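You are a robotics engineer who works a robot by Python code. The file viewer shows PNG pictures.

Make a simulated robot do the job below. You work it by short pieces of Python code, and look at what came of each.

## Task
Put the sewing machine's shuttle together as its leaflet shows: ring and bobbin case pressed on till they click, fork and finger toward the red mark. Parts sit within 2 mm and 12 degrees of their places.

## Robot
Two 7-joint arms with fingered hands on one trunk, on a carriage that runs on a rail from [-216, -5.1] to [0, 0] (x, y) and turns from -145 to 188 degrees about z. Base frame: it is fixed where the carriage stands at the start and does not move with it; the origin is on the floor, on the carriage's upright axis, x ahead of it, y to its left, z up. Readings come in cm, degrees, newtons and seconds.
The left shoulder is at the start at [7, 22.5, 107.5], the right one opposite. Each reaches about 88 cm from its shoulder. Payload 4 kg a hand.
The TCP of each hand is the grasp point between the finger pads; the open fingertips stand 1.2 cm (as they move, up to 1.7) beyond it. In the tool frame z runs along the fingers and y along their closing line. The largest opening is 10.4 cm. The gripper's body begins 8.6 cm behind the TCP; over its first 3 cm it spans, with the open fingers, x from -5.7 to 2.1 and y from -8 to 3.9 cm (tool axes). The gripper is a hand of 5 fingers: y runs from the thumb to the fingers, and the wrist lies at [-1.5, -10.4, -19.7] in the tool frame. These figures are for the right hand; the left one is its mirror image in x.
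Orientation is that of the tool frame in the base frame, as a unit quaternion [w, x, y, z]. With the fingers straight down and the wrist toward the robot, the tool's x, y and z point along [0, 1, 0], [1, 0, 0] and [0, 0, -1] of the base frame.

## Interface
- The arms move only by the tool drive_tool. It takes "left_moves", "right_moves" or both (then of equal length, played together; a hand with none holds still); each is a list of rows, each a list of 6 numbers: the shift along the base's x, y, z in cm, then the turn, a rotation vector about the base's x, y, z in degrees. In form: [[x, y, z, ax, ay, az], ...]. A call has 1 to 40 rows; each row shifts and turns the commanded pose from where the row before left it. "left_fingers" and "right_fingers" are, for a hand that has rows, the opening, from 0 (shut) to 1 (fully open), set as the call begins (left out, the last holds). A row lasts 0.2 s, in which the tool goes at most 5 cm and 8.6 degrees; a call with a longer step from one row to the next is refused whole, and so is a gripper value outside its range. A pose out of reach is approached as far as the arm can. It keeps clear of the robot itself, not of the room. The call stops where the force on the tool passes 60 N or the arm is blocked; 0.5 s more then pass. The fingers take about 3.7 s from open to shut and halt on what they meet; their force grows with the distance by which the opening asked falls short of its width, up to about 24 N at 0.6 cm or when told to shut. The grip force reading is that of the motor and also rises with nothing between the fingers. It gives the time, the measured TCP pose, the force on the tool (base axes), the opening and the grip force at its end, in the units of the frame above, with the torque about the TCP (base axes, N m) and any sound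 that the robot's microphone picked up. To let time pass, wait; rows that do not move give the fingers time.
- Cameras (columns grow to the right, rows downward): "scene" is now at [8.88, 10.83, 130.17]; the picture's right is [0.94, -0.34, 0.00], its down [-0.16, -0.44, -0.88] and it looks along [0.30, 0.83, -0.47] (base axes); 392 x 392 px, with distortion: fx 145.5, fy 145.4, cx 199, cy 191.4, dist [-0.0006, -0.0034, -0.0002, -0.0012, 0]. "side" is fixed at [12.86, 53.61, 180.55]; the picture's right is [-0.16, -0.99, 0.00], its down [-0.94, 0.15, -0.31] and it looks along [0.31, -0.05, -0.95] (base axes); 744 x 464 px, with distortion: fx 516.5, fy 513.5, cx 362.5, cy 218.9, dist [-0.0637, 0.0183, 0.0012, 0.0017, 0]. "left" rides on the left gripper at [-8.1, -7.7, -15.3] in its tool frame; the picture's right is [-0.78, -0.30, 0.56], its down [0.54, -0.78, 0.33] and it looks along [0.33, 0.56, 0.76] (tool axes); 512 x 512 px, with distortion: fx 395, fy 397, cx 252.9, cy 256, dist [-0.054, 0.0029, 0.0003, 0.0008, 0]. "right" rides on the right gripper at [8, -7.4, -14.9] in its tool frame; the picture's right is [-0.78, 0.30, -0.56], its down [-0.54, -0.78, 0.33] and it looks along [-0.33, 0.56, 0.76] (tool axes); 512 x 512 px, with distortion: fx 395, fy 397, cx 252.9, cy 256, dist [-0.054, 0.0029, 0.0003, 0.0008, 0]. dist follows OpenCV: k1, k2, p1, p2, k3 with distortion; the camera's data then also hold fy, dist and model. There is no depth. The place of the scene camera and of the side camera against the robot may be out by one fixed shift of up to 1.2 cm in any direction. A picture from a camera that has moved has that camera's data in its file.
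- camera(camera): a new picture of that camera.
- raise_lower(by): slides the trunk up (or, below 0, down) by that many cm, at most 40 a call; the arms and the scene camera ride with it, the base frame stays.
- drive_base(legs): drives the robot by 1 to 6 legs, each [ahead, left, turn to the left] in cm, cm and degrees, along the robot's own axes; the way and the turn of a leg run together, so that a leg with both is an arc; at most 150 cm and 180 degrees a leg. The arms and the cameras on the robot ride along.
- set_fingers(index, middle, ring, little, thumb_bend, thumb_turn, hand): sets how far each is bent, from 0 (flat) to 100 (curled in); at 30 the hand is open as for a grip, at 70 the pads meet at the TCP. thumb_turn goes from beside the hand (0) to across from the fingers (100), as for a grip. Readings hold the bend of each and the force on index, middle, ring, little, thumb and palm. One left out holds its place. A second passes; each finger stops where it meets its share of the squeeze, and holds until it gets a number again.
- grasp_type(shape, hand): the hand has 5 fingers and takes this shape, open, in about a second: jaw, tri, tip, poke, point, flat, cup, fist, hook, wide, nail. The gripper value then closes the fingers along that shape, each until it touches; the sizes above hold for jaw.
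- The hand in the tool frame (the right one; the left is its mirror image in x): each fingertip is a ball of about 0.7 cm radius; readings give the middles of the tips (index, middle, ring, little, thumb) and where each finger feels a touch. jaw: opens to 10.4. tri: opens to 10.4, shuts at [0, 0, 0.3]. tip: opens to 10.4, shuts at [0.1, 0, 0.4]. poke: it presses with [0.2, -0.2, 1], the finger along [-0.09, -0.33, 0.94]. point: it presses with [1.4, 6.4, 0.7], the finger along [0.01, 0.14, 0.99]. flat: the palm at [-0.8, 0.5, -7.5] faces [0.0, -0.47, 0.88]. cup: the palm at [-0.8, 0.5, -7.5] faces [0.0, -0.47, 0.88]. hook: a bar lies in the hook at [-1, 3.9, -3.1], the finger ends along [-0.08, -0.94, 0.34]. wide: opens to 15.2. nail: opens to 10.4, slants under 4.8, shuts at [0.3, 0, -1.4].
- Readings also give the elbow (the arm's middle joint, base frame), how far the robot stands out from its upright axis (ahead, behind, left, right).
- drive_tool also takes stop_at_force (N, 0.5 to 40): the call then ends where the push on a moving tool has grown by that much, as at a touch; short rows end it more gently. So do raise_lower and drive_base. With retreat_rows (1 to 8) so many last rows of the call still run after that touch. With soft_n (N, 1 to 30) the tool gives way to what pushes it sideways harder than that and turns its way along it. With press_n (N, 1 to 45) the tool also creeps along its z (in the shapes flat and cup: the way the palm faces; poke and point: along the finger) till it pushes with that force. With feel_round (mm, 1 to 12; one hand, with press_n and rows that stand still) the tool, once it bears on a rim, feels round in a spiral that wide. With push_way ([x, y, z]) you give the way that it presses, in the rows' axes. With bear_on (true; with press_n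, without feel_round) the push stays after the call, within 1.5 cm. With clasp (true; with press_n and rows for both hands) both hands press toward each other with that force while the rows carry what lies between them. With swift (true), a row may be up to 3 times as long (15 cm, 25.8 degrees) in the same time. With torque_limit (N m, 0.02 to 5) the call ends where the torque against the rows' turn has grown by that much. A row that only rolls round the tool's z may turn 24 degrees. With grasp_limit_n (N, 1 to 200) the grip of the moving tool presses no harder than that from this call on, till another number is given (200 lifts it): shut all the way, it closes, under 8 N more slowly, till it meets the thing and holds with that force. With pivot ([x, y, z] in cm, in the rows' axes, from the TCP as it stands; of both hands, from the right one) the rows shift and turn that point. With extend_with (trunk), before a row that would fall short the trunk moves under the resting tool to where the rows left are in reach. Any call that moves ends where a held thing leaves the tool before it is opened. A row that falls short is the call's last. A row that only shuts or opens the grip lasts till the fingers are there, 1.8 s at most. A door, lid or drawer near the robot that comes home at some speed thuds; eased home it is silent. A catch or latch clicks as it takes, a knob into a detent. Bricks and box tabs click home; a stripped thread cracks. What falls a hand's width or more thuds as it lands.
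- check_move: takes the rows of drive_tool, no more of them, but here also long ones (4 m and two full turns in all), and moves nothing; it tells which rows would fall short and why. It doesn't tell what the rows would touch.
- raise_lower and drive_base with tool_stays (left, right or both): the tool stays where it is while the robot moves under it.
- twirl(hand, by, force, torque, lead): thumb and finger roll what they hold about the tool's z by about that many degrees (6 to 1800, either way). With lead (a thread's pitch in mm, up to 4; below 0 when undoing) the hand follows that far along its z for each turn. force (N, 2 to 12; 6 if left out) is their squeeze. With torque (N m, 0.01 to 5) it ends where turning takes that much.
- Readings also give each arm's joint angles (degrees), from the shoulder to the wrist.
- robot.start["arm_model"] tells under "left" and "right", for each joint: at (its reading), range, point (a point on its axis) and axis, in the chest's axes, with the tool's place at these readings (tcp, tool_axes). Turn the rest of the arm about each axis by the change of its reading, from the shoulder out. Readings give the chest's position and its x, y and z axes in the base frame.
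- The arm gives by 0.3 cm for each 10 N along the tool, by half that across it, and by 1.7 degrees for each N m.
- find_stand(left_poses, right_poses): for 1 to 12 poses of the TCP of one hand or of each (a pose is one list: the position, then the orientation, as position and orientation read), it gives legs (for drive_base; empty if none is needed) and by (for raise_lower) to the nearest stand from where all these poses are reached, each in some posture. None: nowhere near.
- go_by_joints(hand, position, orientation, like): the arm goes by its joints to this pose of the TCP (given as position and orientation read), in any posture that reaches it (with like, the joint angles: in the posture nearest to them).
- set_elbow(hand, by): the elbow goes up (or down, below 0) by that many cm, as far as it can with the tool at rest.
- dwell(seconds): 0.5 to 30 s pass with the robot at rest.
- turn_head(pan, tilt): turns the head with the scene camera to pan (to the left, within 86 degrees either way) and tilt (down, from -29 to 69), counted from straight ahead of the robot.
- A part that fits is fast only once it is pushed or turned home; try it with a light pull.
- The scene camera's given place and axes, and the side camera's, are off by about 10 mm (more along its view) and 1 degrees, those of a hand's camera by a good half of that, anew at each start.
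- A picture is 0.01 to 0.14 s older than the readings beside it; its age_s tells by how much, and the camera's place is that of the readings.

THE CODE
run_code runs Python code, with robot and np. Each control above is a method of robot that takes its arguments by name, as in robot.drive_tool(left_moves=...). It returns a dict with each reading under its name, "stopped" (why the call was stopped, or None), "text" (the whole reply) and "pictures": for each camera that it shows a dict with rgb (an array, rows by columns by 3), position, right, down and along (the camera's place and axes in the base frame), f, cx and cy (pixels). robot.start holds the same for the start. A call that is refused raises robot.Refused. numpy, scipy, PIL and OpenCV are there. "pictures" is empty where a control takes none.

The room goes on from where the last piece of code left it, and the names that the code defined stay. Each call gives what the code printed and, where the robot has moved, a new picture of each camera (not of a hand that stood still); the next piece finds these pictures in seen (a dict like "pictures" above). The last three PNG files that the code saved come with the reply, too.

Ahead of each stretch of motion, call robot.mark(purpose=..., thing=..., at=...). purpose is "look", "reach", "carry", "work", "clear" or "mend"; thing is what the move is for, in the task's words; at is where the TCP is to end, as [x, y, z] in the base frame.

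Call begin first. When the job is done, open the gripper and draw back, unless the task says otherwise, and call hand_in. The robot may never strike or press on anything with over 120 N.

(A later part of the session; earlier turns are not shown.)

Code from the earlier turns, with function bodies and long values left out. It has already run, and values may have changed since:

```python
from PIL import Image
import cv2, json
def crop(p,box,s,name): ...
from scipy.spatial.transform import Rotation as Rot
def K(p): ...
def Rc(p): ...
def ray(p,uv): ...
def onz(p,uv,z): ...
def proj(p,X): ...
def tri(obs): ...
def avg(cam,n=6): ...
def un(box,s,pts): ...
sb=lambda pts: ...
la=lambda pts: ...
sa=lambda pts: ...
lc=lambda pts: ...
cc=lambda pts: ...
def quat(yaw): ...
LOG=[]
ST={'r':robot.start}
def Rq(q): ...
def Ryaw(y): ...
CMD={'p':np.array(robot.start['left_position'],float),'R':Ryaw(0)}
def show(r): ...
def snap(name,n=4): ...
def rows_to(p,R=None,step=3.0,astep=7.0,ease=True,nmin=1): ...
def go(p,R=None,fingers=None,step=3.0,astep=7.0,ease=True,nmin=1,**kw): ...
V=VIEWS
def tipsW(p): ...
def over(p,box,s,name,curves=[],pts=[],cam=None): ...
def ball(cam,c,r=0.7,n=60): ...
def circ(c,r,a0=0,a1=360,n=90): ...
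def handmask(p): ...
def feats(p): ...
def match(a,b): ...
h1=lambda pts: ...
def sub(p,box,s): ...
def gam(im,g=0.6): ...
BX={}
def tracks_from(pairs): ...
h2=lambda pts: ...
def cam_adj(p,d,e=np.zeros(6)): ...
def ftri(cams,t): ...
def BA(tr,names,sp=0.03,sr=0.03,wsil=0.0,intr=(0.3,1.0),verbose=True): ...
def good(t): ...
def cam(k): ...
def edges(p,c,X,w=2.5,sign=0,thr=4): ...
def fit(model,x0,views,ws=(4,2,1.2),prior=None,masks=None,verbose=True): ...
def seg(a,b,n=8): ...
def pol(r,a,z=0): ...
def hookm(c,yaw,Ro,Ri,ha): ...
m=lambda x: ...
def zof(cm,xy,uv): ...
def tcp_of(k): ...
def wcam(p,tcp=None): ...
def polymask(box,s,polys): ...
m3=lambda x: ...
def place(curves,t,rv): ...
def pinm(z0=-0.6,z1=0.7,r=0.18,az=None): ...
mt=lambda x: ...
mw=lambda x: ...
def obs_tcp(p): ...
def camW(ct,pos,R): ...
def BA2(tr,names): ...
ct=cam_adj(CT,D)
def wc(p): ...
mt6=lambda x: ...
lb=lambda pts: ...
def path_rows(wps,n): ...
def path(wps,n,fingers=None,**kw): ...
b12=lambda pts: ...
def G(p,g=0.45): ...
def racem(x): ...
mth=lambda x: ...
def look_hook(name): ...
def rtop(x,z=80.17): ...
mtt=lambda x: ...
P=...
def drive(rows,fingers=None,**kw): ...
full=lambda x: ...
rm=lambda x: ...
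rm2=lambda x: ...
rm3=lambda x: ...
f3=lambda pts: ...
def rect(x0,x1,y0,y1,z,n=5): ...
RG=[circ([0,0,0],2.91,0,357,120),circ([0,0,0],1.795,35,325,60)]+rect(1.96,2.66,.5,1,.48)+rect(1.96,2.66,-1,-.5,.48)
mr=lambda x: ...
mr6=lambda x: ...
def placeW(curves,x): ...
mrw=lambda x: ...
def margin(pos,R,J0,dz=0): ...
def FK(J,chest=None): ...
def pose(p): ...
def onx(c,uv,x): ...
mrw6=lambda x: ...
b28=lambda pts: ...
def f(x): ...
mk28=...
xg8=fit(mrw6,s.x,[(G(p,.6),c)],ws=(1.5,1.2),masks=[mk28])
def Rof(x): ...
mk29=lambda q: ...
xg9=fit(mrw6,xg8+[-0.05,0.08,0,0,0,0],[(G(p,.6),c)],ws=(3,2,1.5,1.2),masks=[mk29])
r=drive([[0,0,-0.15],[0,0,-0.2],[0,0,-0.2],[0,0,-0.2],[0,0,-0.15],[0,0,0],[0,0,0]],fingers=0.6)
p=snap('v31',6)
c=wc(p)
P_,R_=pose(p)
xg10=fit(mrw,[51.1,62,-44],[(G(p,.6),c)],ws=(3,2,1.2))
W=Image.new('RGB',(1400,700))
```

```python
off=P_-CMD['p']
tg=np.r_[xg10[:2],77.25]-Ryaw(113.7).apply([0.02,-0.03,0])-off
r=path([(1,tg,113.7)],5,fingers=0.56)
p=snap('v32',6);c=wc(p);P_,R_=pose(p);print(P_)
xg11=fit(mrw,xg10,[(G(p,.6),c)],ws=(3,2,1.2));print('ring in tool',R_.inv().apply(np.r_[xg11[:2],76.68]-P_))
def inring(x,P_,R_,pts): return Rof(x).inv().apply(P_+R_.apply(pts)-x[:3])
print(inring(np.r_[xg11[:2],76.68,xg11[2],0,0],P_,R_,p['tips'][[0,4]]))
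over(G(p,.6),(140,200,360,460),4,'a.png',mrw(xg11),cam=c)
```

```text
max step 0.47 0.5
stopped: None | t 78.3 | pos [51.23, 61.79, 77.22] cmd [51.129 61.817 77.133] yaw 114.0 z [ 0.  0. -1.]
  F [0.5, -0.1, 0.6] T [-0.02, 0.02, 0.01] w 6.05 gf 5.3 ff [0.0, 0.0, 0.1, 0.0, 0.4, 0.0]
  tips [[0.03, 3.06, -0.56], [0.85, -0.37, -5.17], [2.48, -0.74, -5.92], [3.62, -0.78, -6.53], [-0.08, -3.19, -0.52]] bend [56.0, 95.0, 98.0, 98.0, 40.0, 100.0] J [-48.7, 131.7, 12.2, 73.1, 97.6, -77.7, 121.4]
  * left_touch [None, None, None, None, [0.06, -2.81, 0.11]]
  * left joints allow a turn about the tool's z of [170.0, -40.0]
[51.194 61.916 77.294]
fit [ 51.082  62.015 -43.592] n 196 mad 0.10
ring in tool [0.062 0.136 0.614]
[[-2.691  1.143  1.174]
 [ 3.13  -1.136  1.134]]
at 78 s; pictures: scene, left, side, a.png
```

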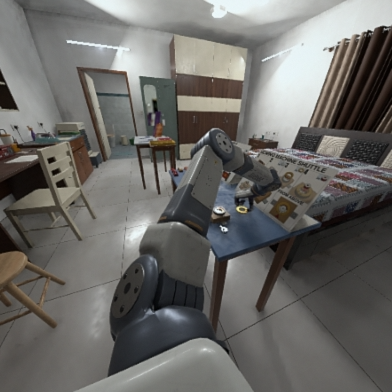

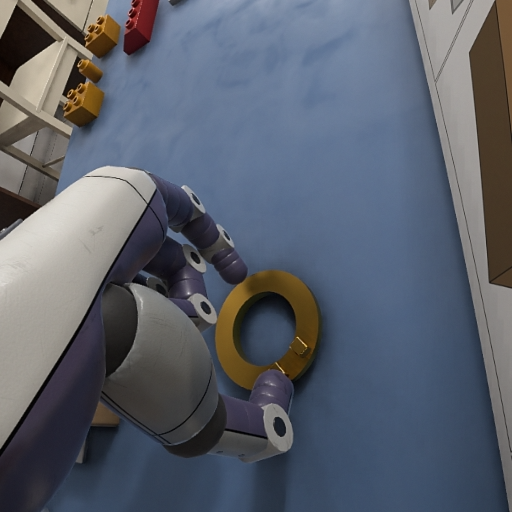

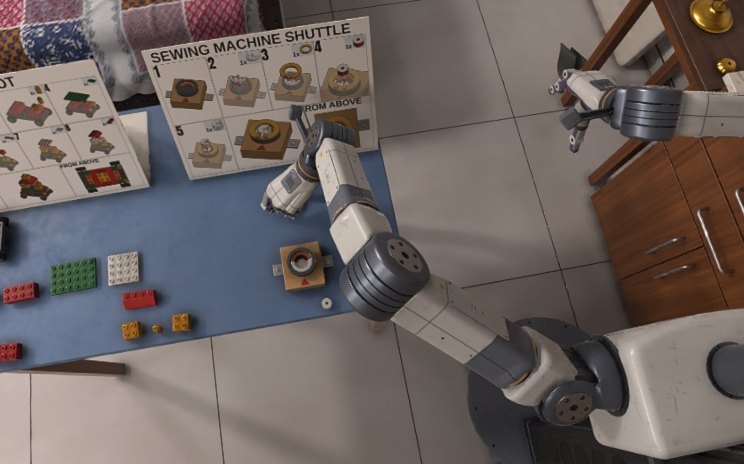

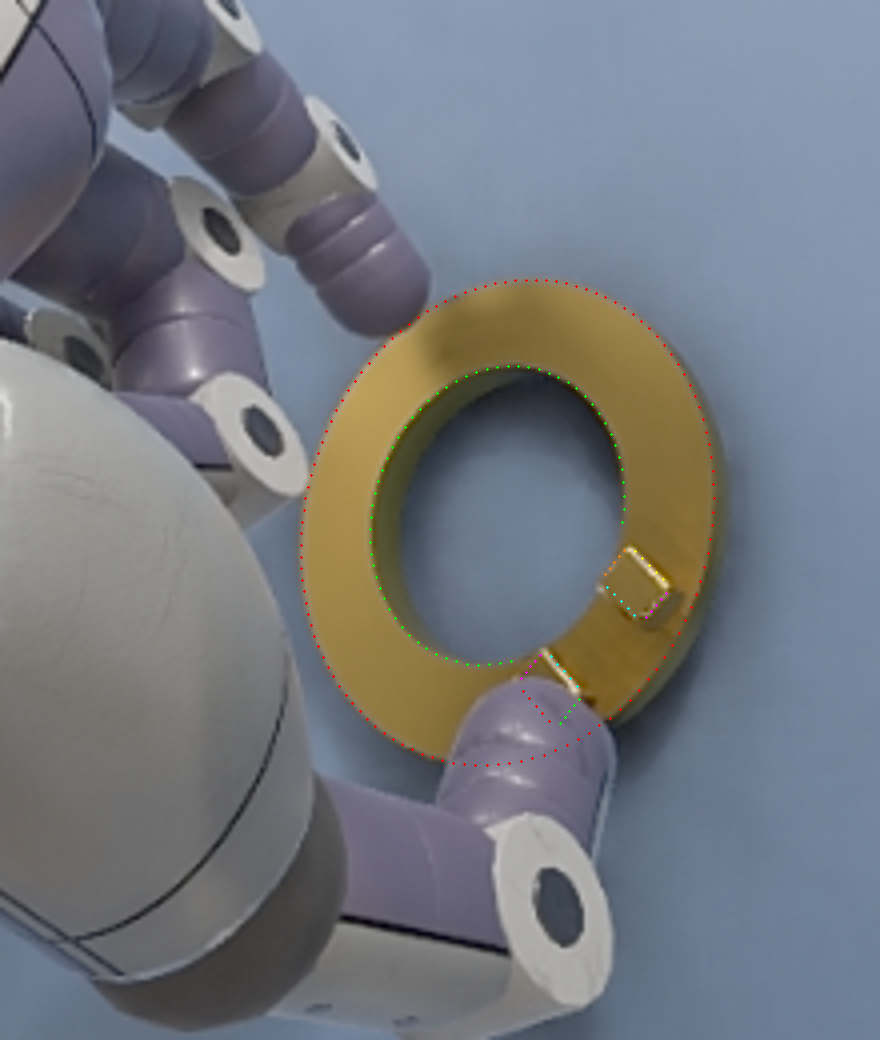

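```python
r=drive([[0,0,0.3,0,0,0],[-0.1,0.12,0,0,0,1],[0,0,0],[0,0,0],[0,0,0]])
def ringlook(name,x0,lifted=False):
    global p,c,P_,R_
    p=snap(name,6);c=wc(p);P_,R_=pose(p);print(P_)
    if lifted: x=fit(mrw6,x0,[(G(p,.6),c)],ws=(3,2,1.5,1.2))
    else:
        x=fit(mrw,x0[[0,1,3]],[(G(p,.6),c)],ws=(3,2,1.2));x=np.r_[x[:2],76.68,x[2],0,0]
    print('ring in tool',R_.inv().apply(x[:3]-P_));print('tips in ring',inring(x,P_,R_,p['tips'][[0,4]]))
    if 'left_touch' in ST['r']: print('touch in ring',inring(x,P_,R_,[t for t in ST['r']['left_touch'] if t]))
    over(G(p,.6),(140,200,360,460),4,'a.png',mrw6(x),cam=c);return x
xg12=ringlook('v33',np.r_[xg11[:2],76.68,xg11[2],0,0])
```

```text
stopped: None | t 79.5 | pos [51.1, 61.92, 77.55] cmd [51.029 61.937 77.433] yaw 114.7 z [ 0.002  0.    -1.   ]
  F [-0.3, -0.1, -0.1] T [0.01, 0.0, -0.02] w 5.86 gf 0.0 ff [0.0, 0.1, 0.1, 0.1, 0.0, 0.0]
  tips [[0.05, 3.62, -0.55], [0.88, -0.39, -4.66], [2.45, -0.71, -5.5], [3.56, -0.78, -6.12], [-0.01, -3.79, -0.73]] bend [52.0, 93.0, 95.0, 96.0, 38.0, 100.0] J [-48.2, 131.7, 12.1, 73.1, 97.8, -78.3, 121.6]
  * left_mean force [0.38, 0.27, 0.18]
  * right_mean force [0.03, 0.23, 0.15]
  * left joints allow a turn about the tool's z of [170.0, -40.0]
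[51.061 61.985 77.594]
fit [ 51.113  62.02  -45.052] n 205 mad 0.20
ring in tool [-0.06   0.01   0.914]
tips in ring [[-3.427  1.144  1.462]
 [ 3.546 -1.364  1.646]]
at 80 s; pictures: scene, left, side, a.png
```

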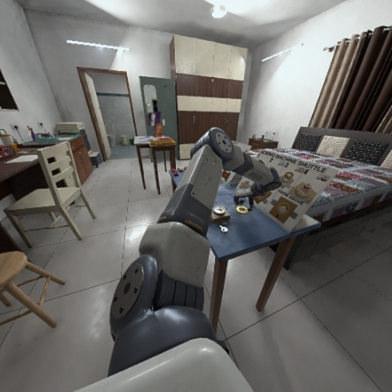

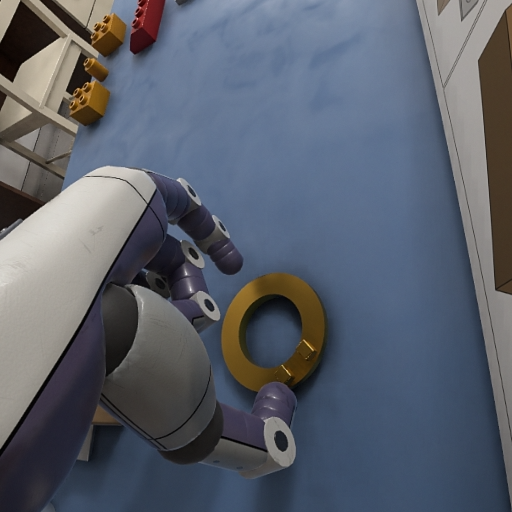

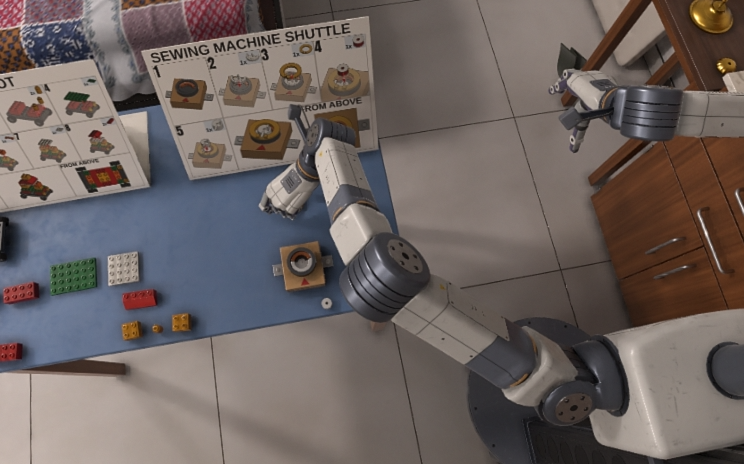

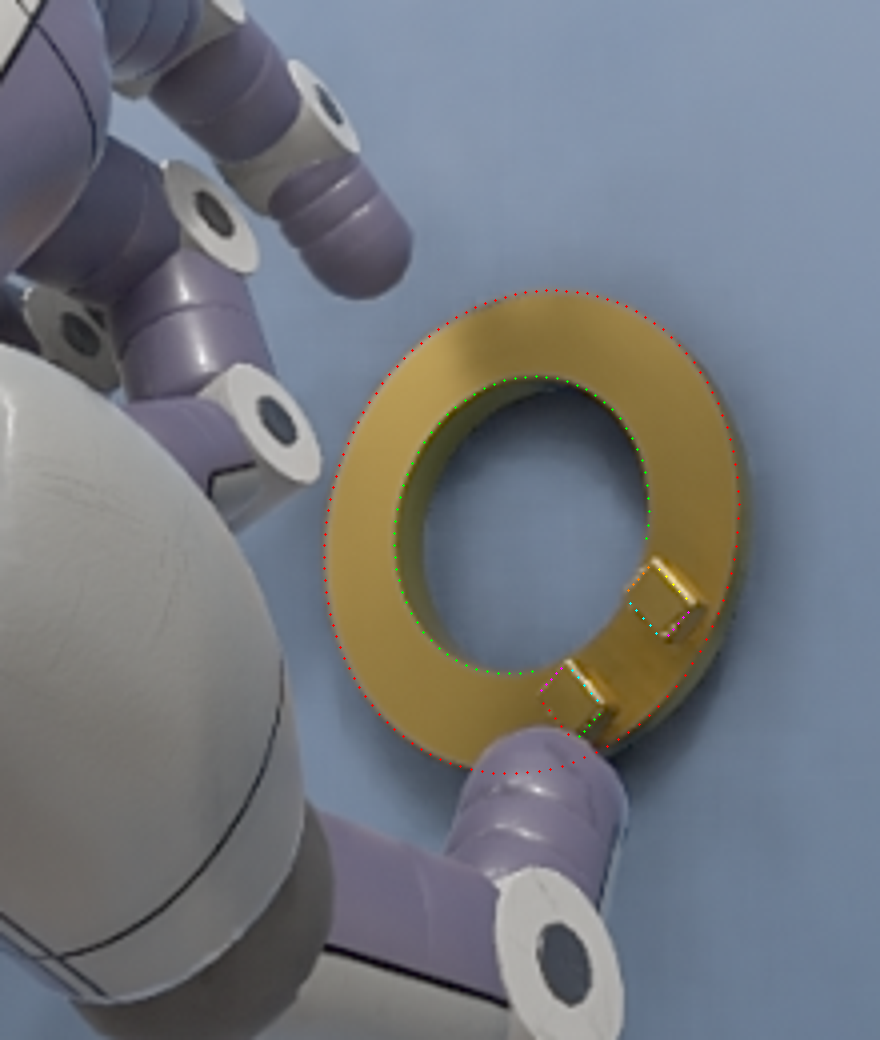

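```python
r=drive([[0.02,0.02,-0.4],[0,0.02,-0.4],[0,0,-0.25]]+[[0,0,-0.07]]*9,stop_at_force=3)
xg13=ringlook('v34',xg12)
```

```text
stopped: stopped in row 11 (left hand): the force on the tool changed by as much as was asked; the commanded pose now lies on the row's line, as far along as the tool got | t 82.3 | pos [51.15, 61.99, 76.29] cmd [51.049 61.977 76.097] yaw 114.7 z [ 0.002  0.    -1.   ]
  F [-0.2, 0.3, -0.3] T [0.02, 0.02, 0.05] w 5.85 gf 0.0 ff [0.3, 0.0, 0.0, 0.0, 0.2, 0.0]
  tips [[0.02, 3.61, -0.58], [0.88, -0.39, -4.66], [2.45, -0.71, -5.5], [3.56, -0.78, -6.12], [-0.01, -3.79, -0.73]] bend [51.0, 93.0, 95.0, 96.0, 38.0, 100.0] J [-50.2, 131.6, 12.5, 72.7, 97.6, -77.1, 122.4]
  * left joints allow a turn about the tool's z of [170.0, -40.0]
  * stopped in row 11 (left hand) the force on the tool changed by as much as was asked; the commanded pose now lies on the row's line, as far along as the tool got
[51.14  62.032 76.29 ]
fit [ 51.118  62.022 -45.204] n 194 mad 0.11
ring in tool [ 0.024  0.    -0.39 ]
tips in ring [[-3.389  1.243  0.189]
 [ 3.571 -1.27   0.342]]
at 82 s; pictures: scene, left, side, a.png
```

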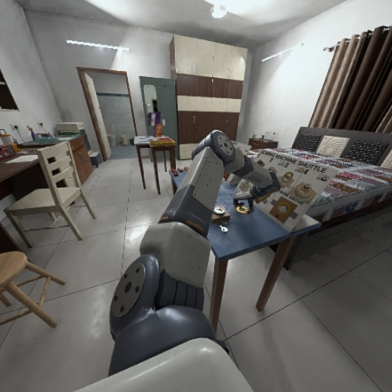

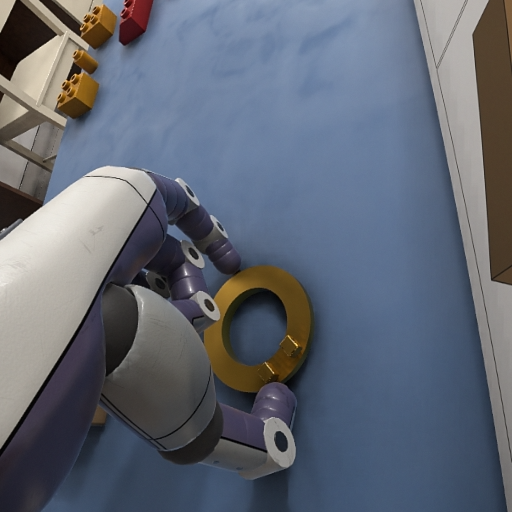

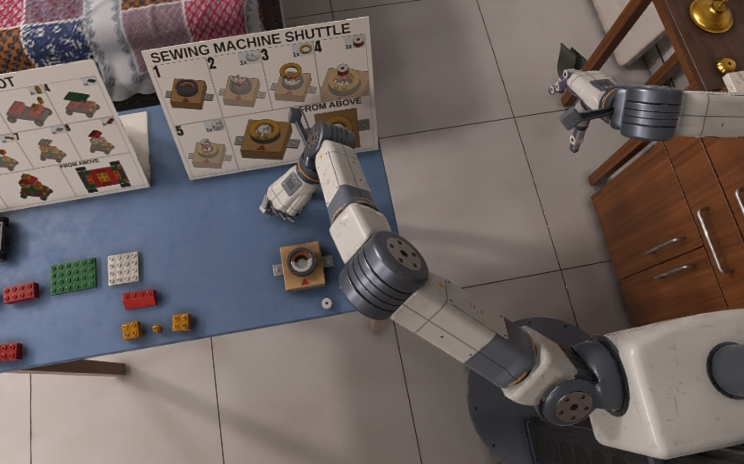

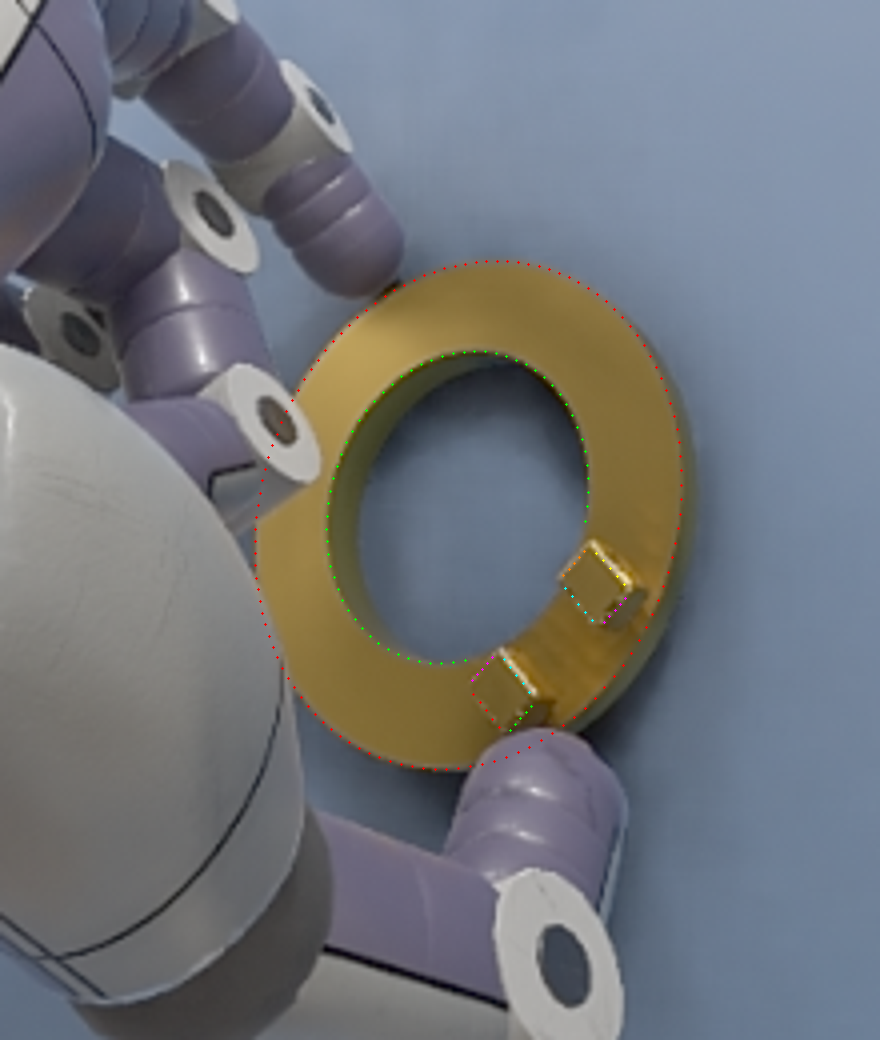

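```python
r=drive([[0,0,-0.1],[0,0,-0.08],[0,0,0],[0,0,0],[0,0,0]],fingers=0,grasp_limit_n=6)
xg14=ringlook('v35',xg13,True)
```

```text
stopped: None | t 83.7 | pos [51.16, 61.96, 76.15] cmd [51.049 61.977 75.917] yaw 114.7 z [ 0.002  0.    -1.   ]
  F [-0.2, 0.3, 0.6] T [0.03, 0.03, -0.04] w 5.19 gf 6.0 ff [5.1, 0.1, 0.1, 0.0, 4.7, 0.0]
  tips [[0.04, 3.2, -1.21], [0.88, -0.27, -5.51], [2.54, -0.73, -6.17], [3.66, -0.72, -6.74], [-0.02, -3.33, -1.07]] bend [58.0, 98.0, 100.0, 100.0, 38.0, 100.0] J [-50.5, 131.6, 12.6, 72.5, 97.6, -76.9, 122.4]
  * left_mean force [0.34, 0.31, 0.84]
  * left_touch [[0.39, 2.78, -0.44], None, None, None, [0.11, -2.71, -1.12]]
  * right_mean force [0.23, 0.37, 0.05]
  * left joints allow a turn about the tool's z of [170.0, -40.0]
[51.176 62.089 76.123]
fit [ 51.102  62.126  76.732 -48.921   0.261   3.582] n 152 mad 0.21
ring in tool [ 0.051  0.064 -0.61 ]
tips in ring [[-3.031  0.869  0.503]
 [ 3.253 -0.912  0.567]]
touch in ring [[-2.691  0.45  -0.272]
 [ 2.62  -0.864  0.591]]
at 84 s; pictures: scene, left, side, a.png
```

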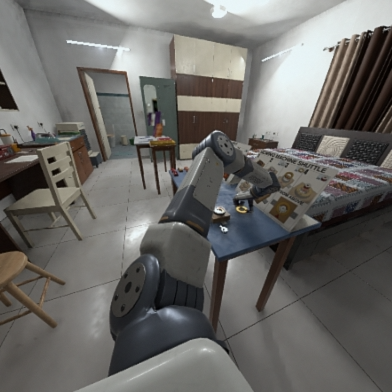

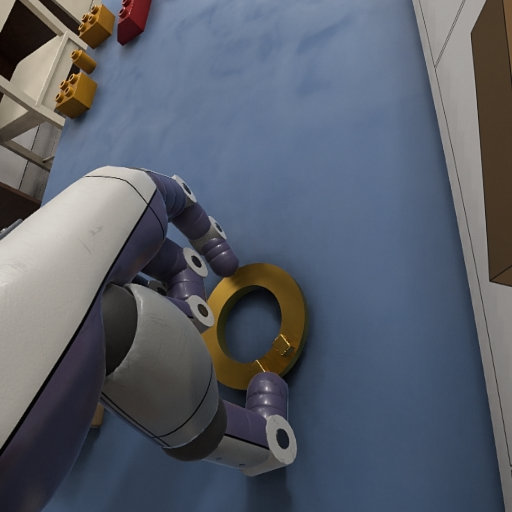

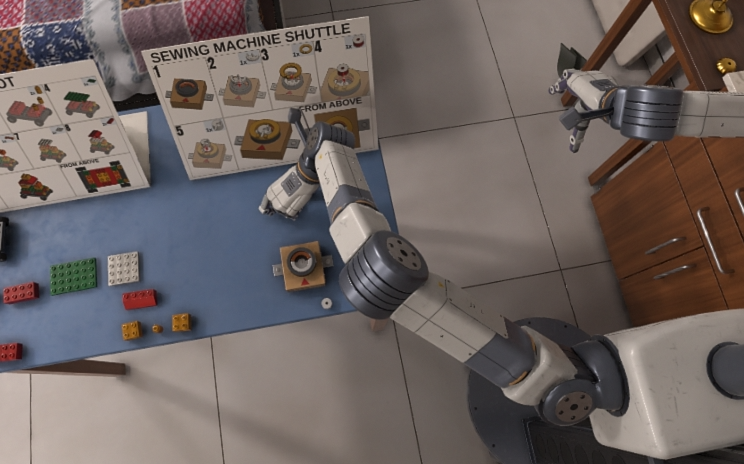

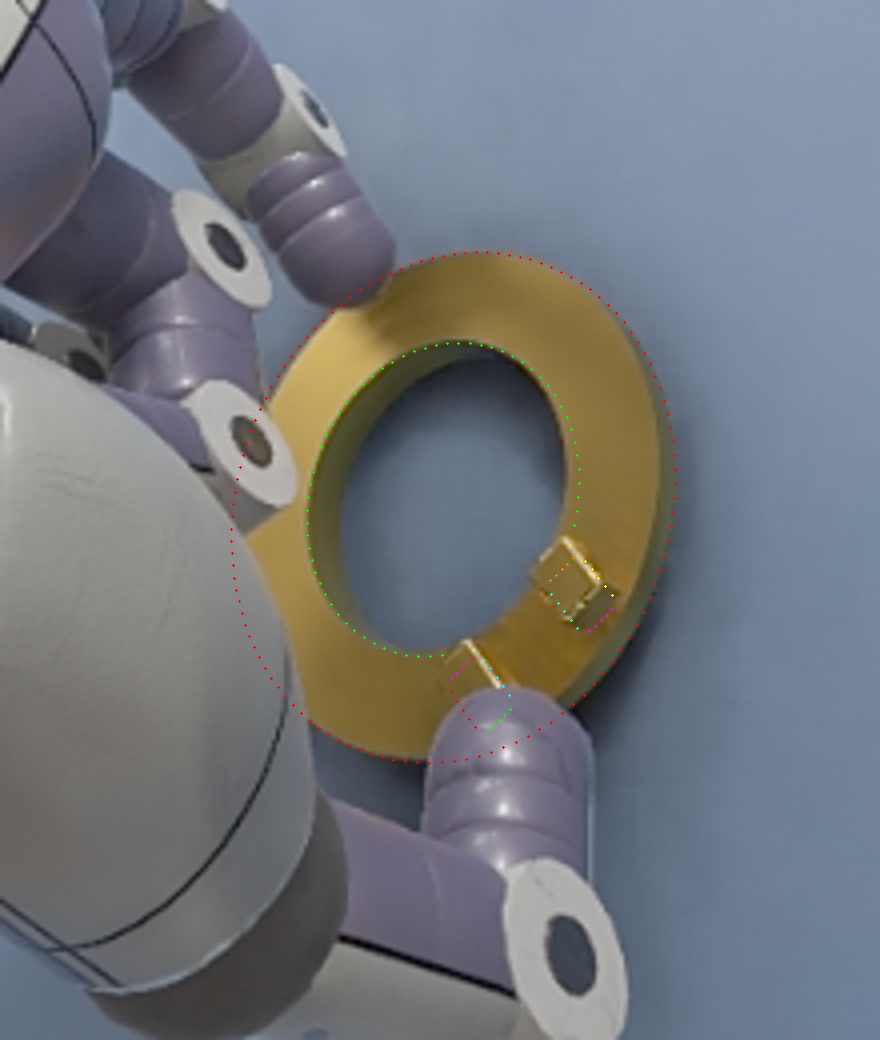

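```python
def ringfit(p,c,x0,mask=None,starts=None):
    pg=G(p,.6); az=np.degrees(np.arctan2(*(c['position']-x0[:3])[[1,0]]))
    def model(x):
        a=az-x0[3]
        return placeW(RG+[circ([0,0,-0.36],2.91,a-50,a+50,30),circ([0,0,-0.66],1.795,a+130,a+230,25)],x)
    best=None
    for d in starts or [(0,0,0,0,0,0),(0,0,.15,0,0,0),(0,0,0,0,3,0),(0,0,0,0,-3,0),(0,0,0,0,0,3),(0,0,0,0,0,-3),(0,0,0,3,0,0),(0,0,0,-3,0,0)]:
        x=fit(model,np.array(x0)+d,[(pg,c)],ws=(2.5,1.5,1.0),masks=[mask],verbose=False)
        sc=0
        for X in model(x):
            q,n,ok=edges(pg,c,X,1.0,thr=2.5); sc+=(ok&(np.abs(((proj(c,X)-q)*n).sum(1))<0.5)).sum()
        if best is None or sc>best[0]: best=(sc,x)
    print('ring',best); return best[1],model
def ringlook(name,x0,box=(140,200,360,460),s=4):
    global p,c,P_,R_
    p=V[name] if name in V else snap(name,6);c=wc(p);P_,R_=pose(p);print(P_)
    x,model=ringfit(p,c,np.array(x0,float))
    print('ring in tool',R_.inv().apply(x[:3]-P_));print('tips in ring',inring(x,P_,R_,p['tips'][[0,4]]))
    if 'left_touch' in ST['r']: print('touch in ring',inring(x,P_,R_,[t for t in ST['r']['left_touch'] if t]))
    over(G(p,.6),box,s,'a.png',model(x),cam=c);return x
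xg14=ringlook('v35',[51.1,62.1,76.9,-46,-2,-2])
robot.mark(purpose='carry',thing='ring',at=[36.93,60.91,80.1])
r=drive([[0,0,0.15],[0,0,0.25],[0,0,0.35],[0,0,0.25]])
xg15=ringlook('v36',xg14+[0,0,1,0,0,0])
```

```text
[51.176 62.089 76.123]
ring (np.int64(208), array([ 51.009,  62.166,  76.735, -46.486,  -1.179,  -0.347]))
ring in tool [ 0.118  0.139 -0.613]
tips in ring [[-2.861  1.054  0.661]
 [ 3.336 -0.992  0.385]]
touch in ring [[-2.59   0.596 -0.12 ]
 [ 2.708 -0.916  0.448]]
stopped: None | t 84.9 | pos [51.19, 62.06, 76.89] cmd [51.049 61.977 76.917] yaw 114.7 z [ 0.002  0.    -1.   ]
  F [-0.3, 1.1, -0.4] T [0.0, 0.02, 0.0] w 5.2 gf 6.2 ff [4.3, 0.0, 0.0, 0.1, 4.2, 0.1]
  tips [[-0.07, 3.2, -1.23], [0.94, -0.23, -5.93], [2.6, -0.53, -6.43], [3.67, -0.51, -6.95], [-0.02, -3.33, -1.07]] bend [58.0, 100.0, 100.0, 100.0, 38.0, 100.0] J [-49.4, 131.6, 12.5, 72.5, 97.7, -77.8, 121.8]
  * left_touch [[0.36, 2.94, -0.48], None, None, None, [0.13, -2.65, -1.08]]
  * left joints allow a turn about the tool's z of [170.0, -40.0]
[51.167 62.127 76.927]
ring (np.int64(206), array([ 50.991,  62.227,  77.498, -48.569,  -2.604,   1.683]))
ring in tool [ 0.117  0.164 -0.572]
tips in ring [[-2.844  1.015  0.753]
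 [ 3.392 -0.898  0.404]]
touch in ring [[-2.729  0.569 -0.024]
 [ 2.698 -0.847  0.427]]
at 85 s; pictures: scene, left, side, a.png
```

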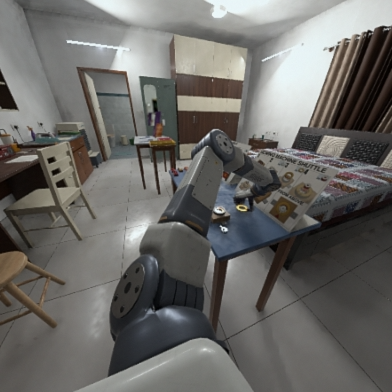

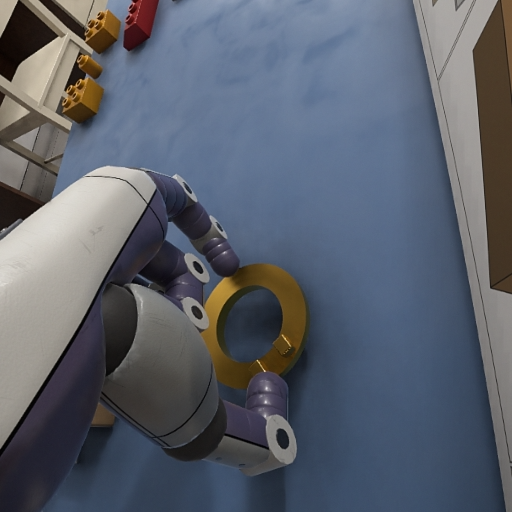

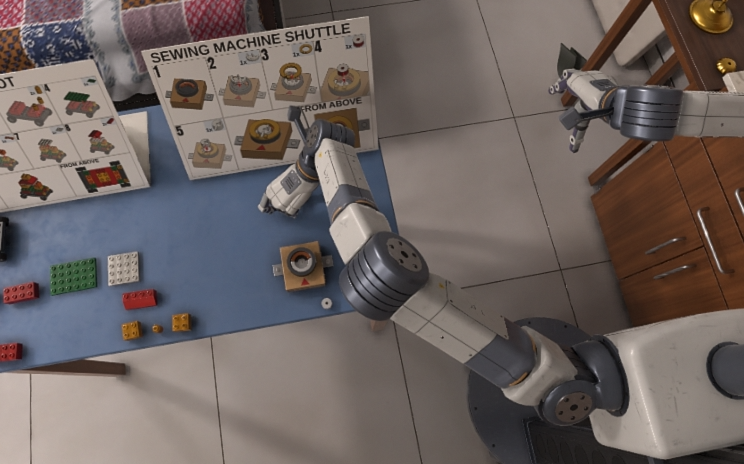

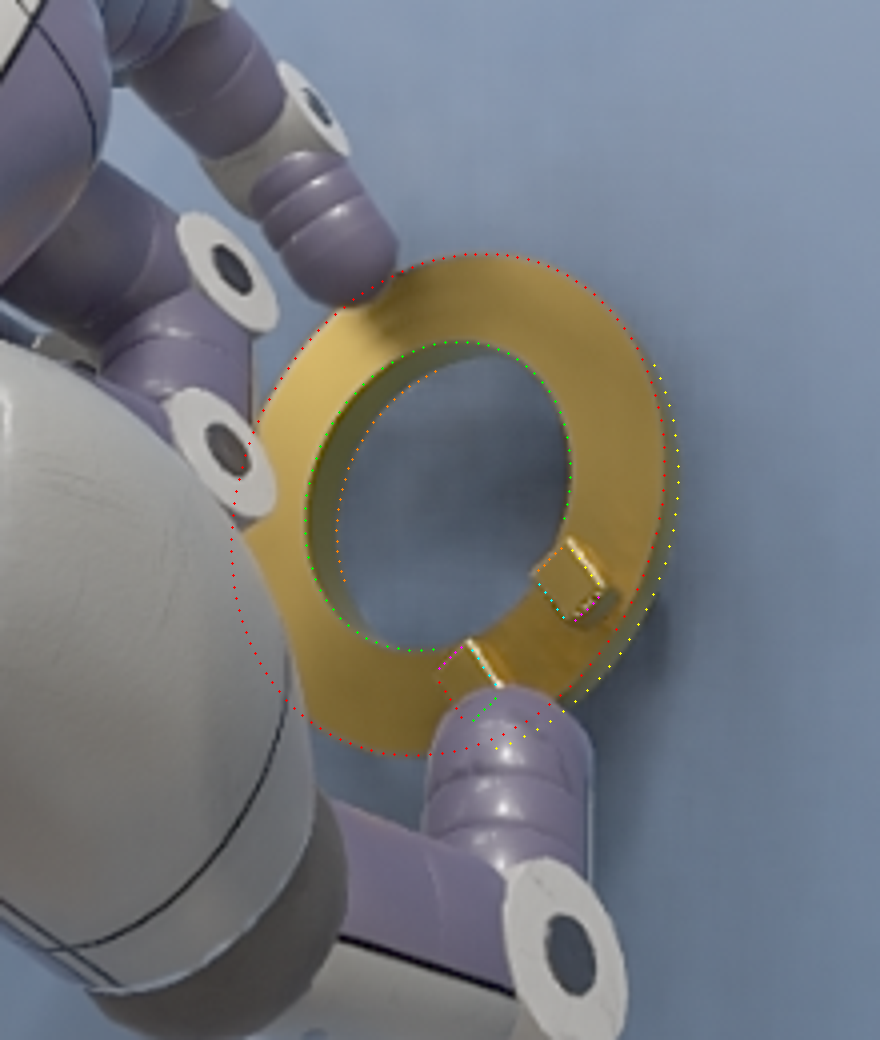

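```python
r=robot.dwell(seconds=1.5);show(r)
xg16=ringlook('v37',xg15)
def shifts(a,b,boxes):
    for bx in boxes:
        A=a['rgbf'].mean(2)[bx[1]:bx[3],bx[0]:bx[2]].astype(np.float32);B=b['rgbf'].mean(2)[bx[1]:bx[3],bx[0]:bx[2]].astype(np.float32)
        try: print(bx,np.round(cv2.findTransformECC(A,B,np.eye(2,3,dtype=np.float32),cv2.MOTION_TRANSLATION,(3,100,1e-6),None,1)[1][:,2],2))
        except Exception as e: print(bx,'fail')
RB=[(270,330,300,360),(245,358,268,371),(240,258,300,300),(215,235,240,270),(255,410,298,470)]
shifts(V['v35'],V['v36'],RB);shifts(V['v36'],V['v37'],RB)
```

```text
stopped: None | t 86.4 | pos [51.21, 62.06, 76.91] cmd [51.049 61.977 76.917] yaw 114.7 z [ 0.002  0.    -1.   ]
  F [0.5, -0.9, -0.7] T [0.02, -0.02, -0.05] w 5.2 gf 6.4 ff [4.4, 0.0, 0.1, 0.0, 4.3, 0.0]
  tips [[-0.07, 3.2, -1.23], [0.94, -0.23, -5.93], [2.6, -0.53, -6.43], [3.67, -0.51, -6.95], [-0.02, -3.33, -1.07]] bend [58.0, 100.0, 100.0, 100.0, 38.0, 100.0] J [-49.5, 131.7, 12.5, 72.5, 97.8, -77.8, 121.8]
  * left_mean force [0.06, -0.05, -0.54]
  * left_touch [[0.4, 2.89, -0.5], None, None, None, [0.13, -2.64, -1.11]]
  * right_mean force [0.2, -0.09, -0.02]
[51.186 62.1   76.919]
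ring (np.int64(204), array([ 51.013,  62.199,  77.495, -48.678,  -2.656,   1.609]))
ring in tool [ 0.115  0.163 -0.576]
tips in ring [[-2.847  1.008  0.752]
 [ 3.392 -0.893  0.395]]
touch in ring [[-2.696  0.509 -0.008]
 [ 2.689 -0.842  0.448]]
(270, 330, 300, 360) [1.13 0.58]
(245, 358, 268, 371) [0.5  0.12]
(240, 258, 300, 300) [ 0.21 -0.52]
(215, 235, 240, 270) [ 0.77 -0.37]
(255, 410, 298, 470) [-0.09 -0.07]
(270, 330, 300, 360) [-0.07 -0.01]
(245, 358, 268, 371) [0.01 0.02]
(240, 258, 300, 300) [ 0.   -0.04]
(215, 235, 240, 270) [ 0.   -0.01]
(255, 410, 298, 470) [-0. -0.]
at 86 s; pictures: scene, side, a.png
```

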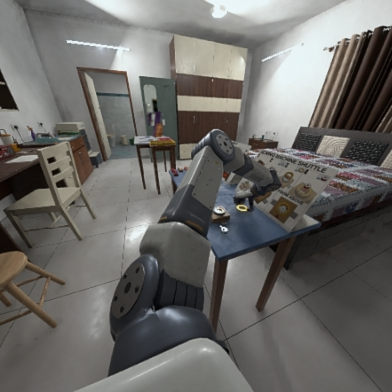

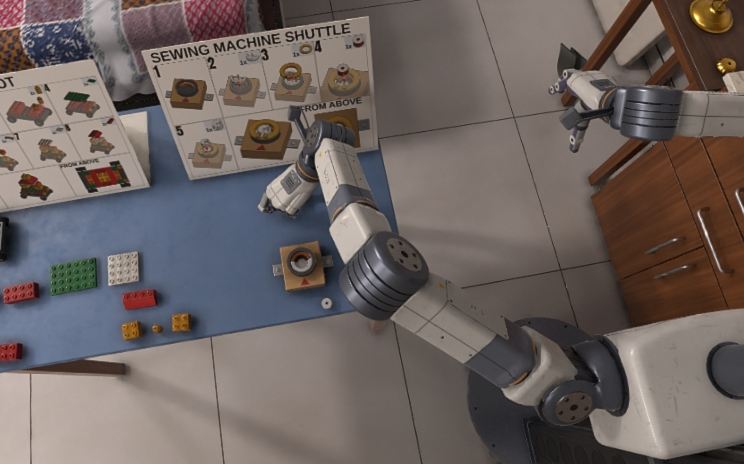

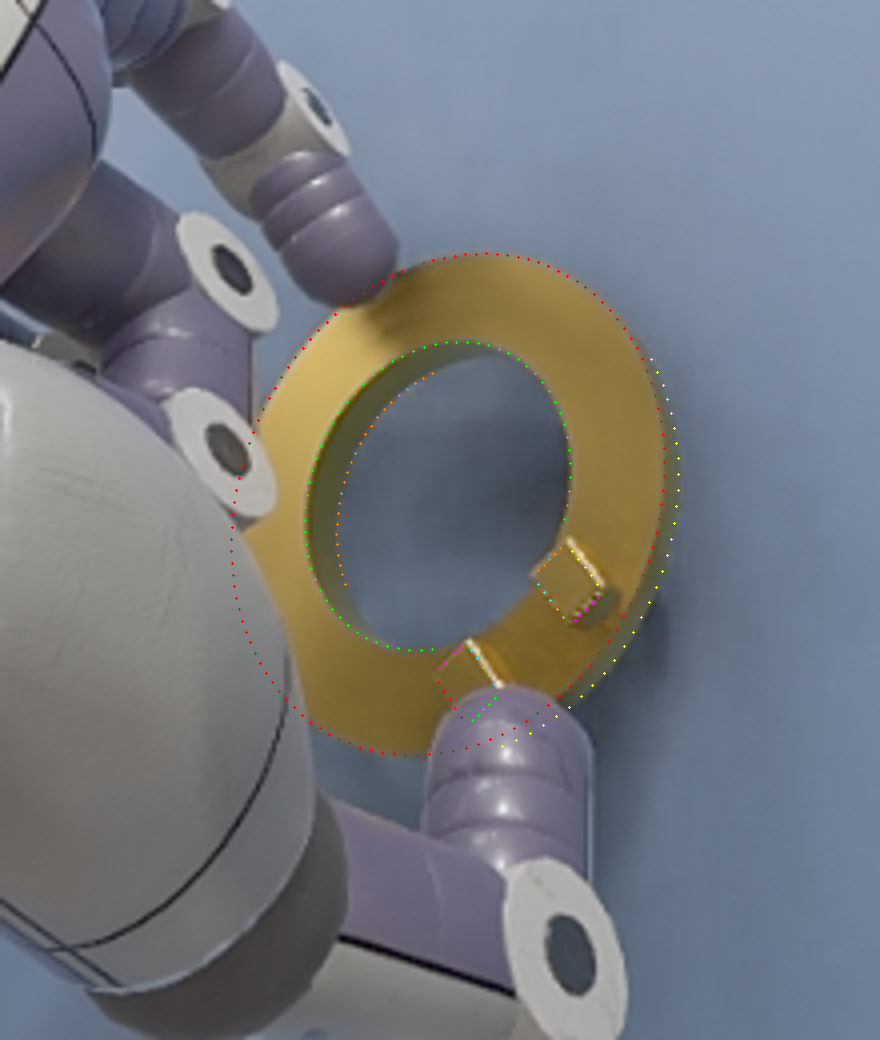

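```python
CMD['yaw']=114.7
r=path([(0.3,[48.8,61.7,81.3],85),(0.7,[39.8,61.0,82.4],8),(1,[36.65,60.75,81.6],-16.3)],32)
p=snap('v38',8);c=wc(p);P_,R_=pose(p)
Rrel=Rq(V['v37']['q']).inv()*Rof(xg16); trel=np.array([0.115,0.163,-0.576])
def xof(t,R):
    n=R.apply([0,0,1]);ax=np.cross([0,0,1],n);a=np.degrees(np.arcsin(np.linalg.norm(ax)))*ax/max(np.linalg.norm(ax),1e-9)
    e=(Rot.from_rotvec(np.radians(a)).inv()*R).apply([1,0,0]);return np.r_[t,np.degrees(np.arctan2(e[1],e[0]))%360,a[:2]]
xg17=ringlook('v38',xof(P_+R_.apply(trel),R_*Rrel),box=(160,200,400,460))
```

```text
max step 0.87 7.1
stopped: None | t 93.1 | pos [36.75, 60.8, 81.72] cmd [36.65 60.75 81.6 ] yaw -16.1 z [-0.004  0.002 -1.   ]
  F [0.0, 0.1, -0.5] T [0.01, -0.03, -0.01] w 5.2 gf 6.1 ff [4.5, 0.0, 0.0, 0.0, 4.2, 0.1]
  tips [[0.0, 3.16, -1.11], [0.94, -0.23, -5.93], [2.57, -0.35, -6.45], [3.67, -0.51, -6.95], [-0.1, -3.14, -1.17]] bend [58.0, 100.0, 100.0, 100.0, 38.0, 100.0] J [54.8, 114.4, -63.6, 95.4, 127.1, -53.0, -42.2]
  * left_touch [[0.38, 2.9, -0.47], None, None, None, [0.08, -2.67, -1.06]]
  * left joints allow a turn about the tool's z of [80.0, -50.0]
[36.788 60.864 81.722]
ring (np.int64(188), array([ 36.994,  60.906,  82.326, 182.749,   3.69 ,   1.781]))
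ring in tool [ 0.098  0.184 -0.605]
tips in ring [[-2.771  1.018  0.638]
 [ 3.221 -0.919  0.431]]
touch in ring [[-2.664  0.616 -0.031]
 [ 2.716 -0.931  0.332]]
at 93 s; pictures: scene, left, side, a.png
```

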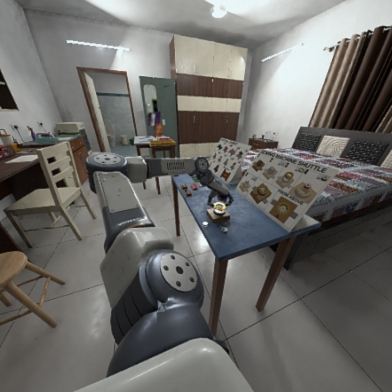

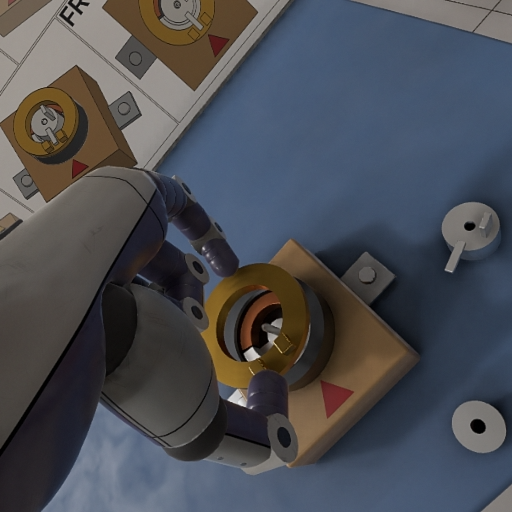

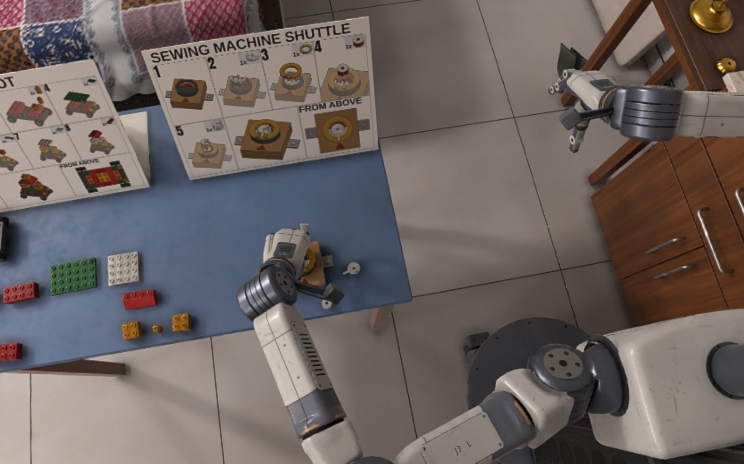

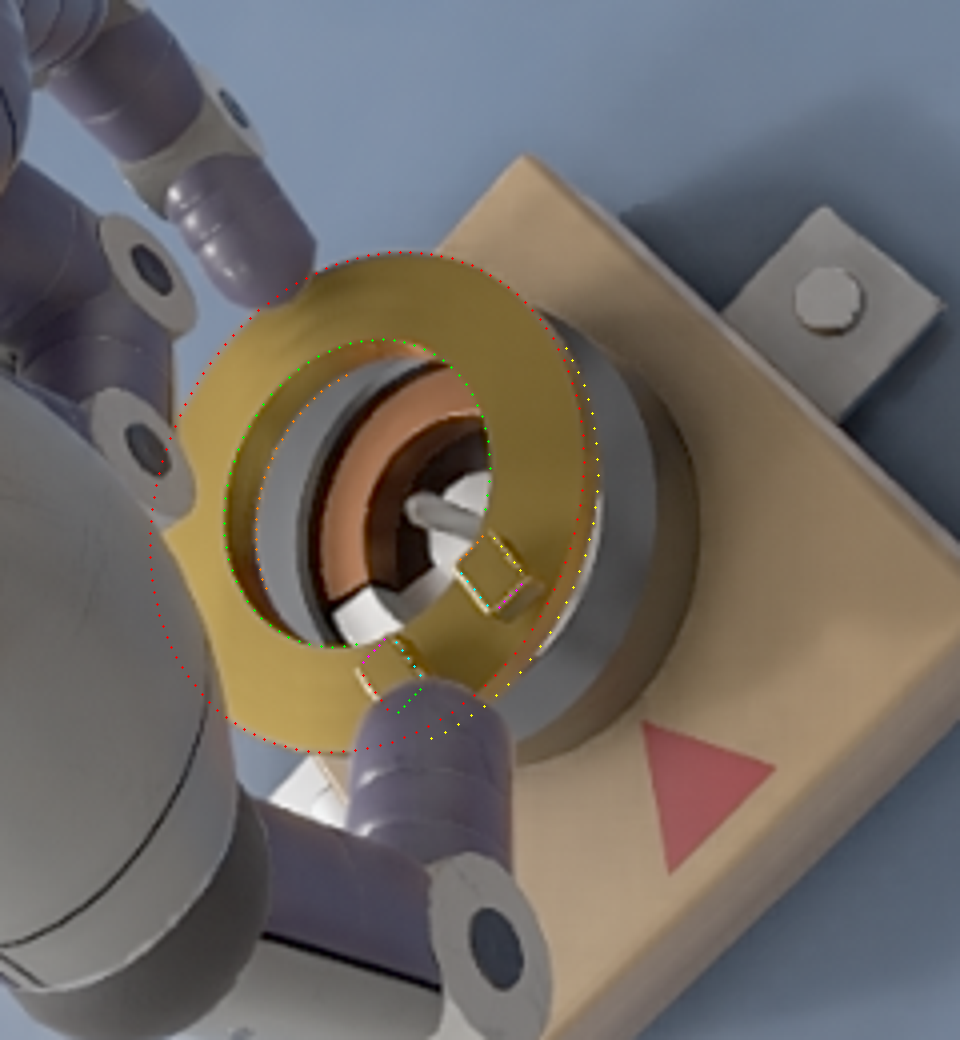

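```python
rv=lambda x:[circ([x[0],x[1],80.17],2.911,195,315,50),circ([x[0],x[1],78.81],2.911,195,285,40),circ([x[0],x[1],80.17],2.265,0,95,30),circ([x[0],x[1],79.87],1.47,-20,70,30)]
xr38=fit(rv,[36.93,60.91],[(G(p,.6),c)],ws=(2,1.5,1.2))
print('pin',onz(c,un((160,200),4,[(422,507)]),80.75),'mark',onz(c,un((160,200),4,[(641,719),(778,767),(670,878)]),78.82))
over(G(p,.6),(200,250,360,410),6,'b.png',rv(xr38),cam=c)
def correct(x,target,yaw,gain=1):
    Rr=Rot.from_euler('z',yaw,degrees=True)*Rof(x).inv(); Rr=Rot.from_rotvec(Rr.as_rotvec()*gain)
    v=x[:3]-P_; return np.array(target)-Rr.apply(v)-P_,np.degrees(Rr.as_rotvec())
dp,dr=correct(xg17,[*xr38,81.15],181.7,0.9);print(dp,dr)
assert np.linalg.norm(dp[:2])<0.4
r=drive([list(np.r_[dp,dr]*k) for k in (0.2,0.3,0.3,0.2)])
Rrel=R_.inv()*Rof(xg17); trel=R_.inv().apply(xg17[:3]-P_)
p=snap('v39',8);P_,R_=pose(p)
xg18=ringlook('v39',xof(P_+R_.apply(trel),R_*Rrel),box=(180,235,350,405),s=6)
rv2=lambda x:[circ([x[0],x[1],80.17],2.911,205,275,30),circ([x[0],x[1],78.81],2.911,195,285,40),circ([x[0],x[1],79.87],1.47,-20,70,30)]
xr39=fit(rv2,xr38,[(G(p,.6),c)],ws=(2,1.5,1.2))
over(G(p,.6),(180,235,350,405),6,'b.png',rv2(xr39),cam=c)
```

```text
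fit [37.101 60.938] n 120 mad 0.20
pin [[37.074 60.86  80.75 ]] mark [[33.999 60.843 78.82 ]
 [32.496 59.907 78.82 ]
 [32.424 61.727 78.82 ]]
[ 0.123  0.    -1.178] [-3.335 -1.572 -0.944]
stopped: None | t 94.3 | pos [36.93, 60.83, 80.62] cmd [36.773 60.75  80.422] yaw -17.3 z [ 0.025 -0.061 -0.998]
  F [-0.3, -0.4, -1.0] T [0.0, 0.0, -0.02] w 5.2 gf 6.2 ff [4.4, 0.0, 0.0, 0.0, 4.4, 0.0]
  tips [[0.0, 3.16, -1.11], [0.94, -0.23, -5.93], [2.57, -0.35, -6.45], [3.67, -0.51, -6.95], [-0.1, -3.14, -1.17]] bend [58.0, 100.0, 100.0, 100.0, 38.0, 100.0] J [57.8, 113.0, -68.1, 92.8, 132.3, -53.2, -47.4]
  * left_touch [[0.4, 2.88, -0.5], None, None, None, [0.16, -2.72, -1.09]]
  * left joints allow a turn about the tool's z of [80.0, -50.0]
[36.958 60.848 80.625]
ring (np.int64(191), array([ 37.135,  60.916,  81.232, 181.646,   0.002,  -0.007]))
ring in tool [ 0.087  0.174 -0.605]
tips in ring [[-2.782  1.018  0.633]
 [ 3.207 -0.932  0.434]]
touch in ring [[-2.662  0.588 -0.008]
 [ 2.723 -1.037  0.358]]
fit [37.119 60.948] n 72 mad 0.15
at 94 s; pictures: scene, left, side, a.png, b.png
```

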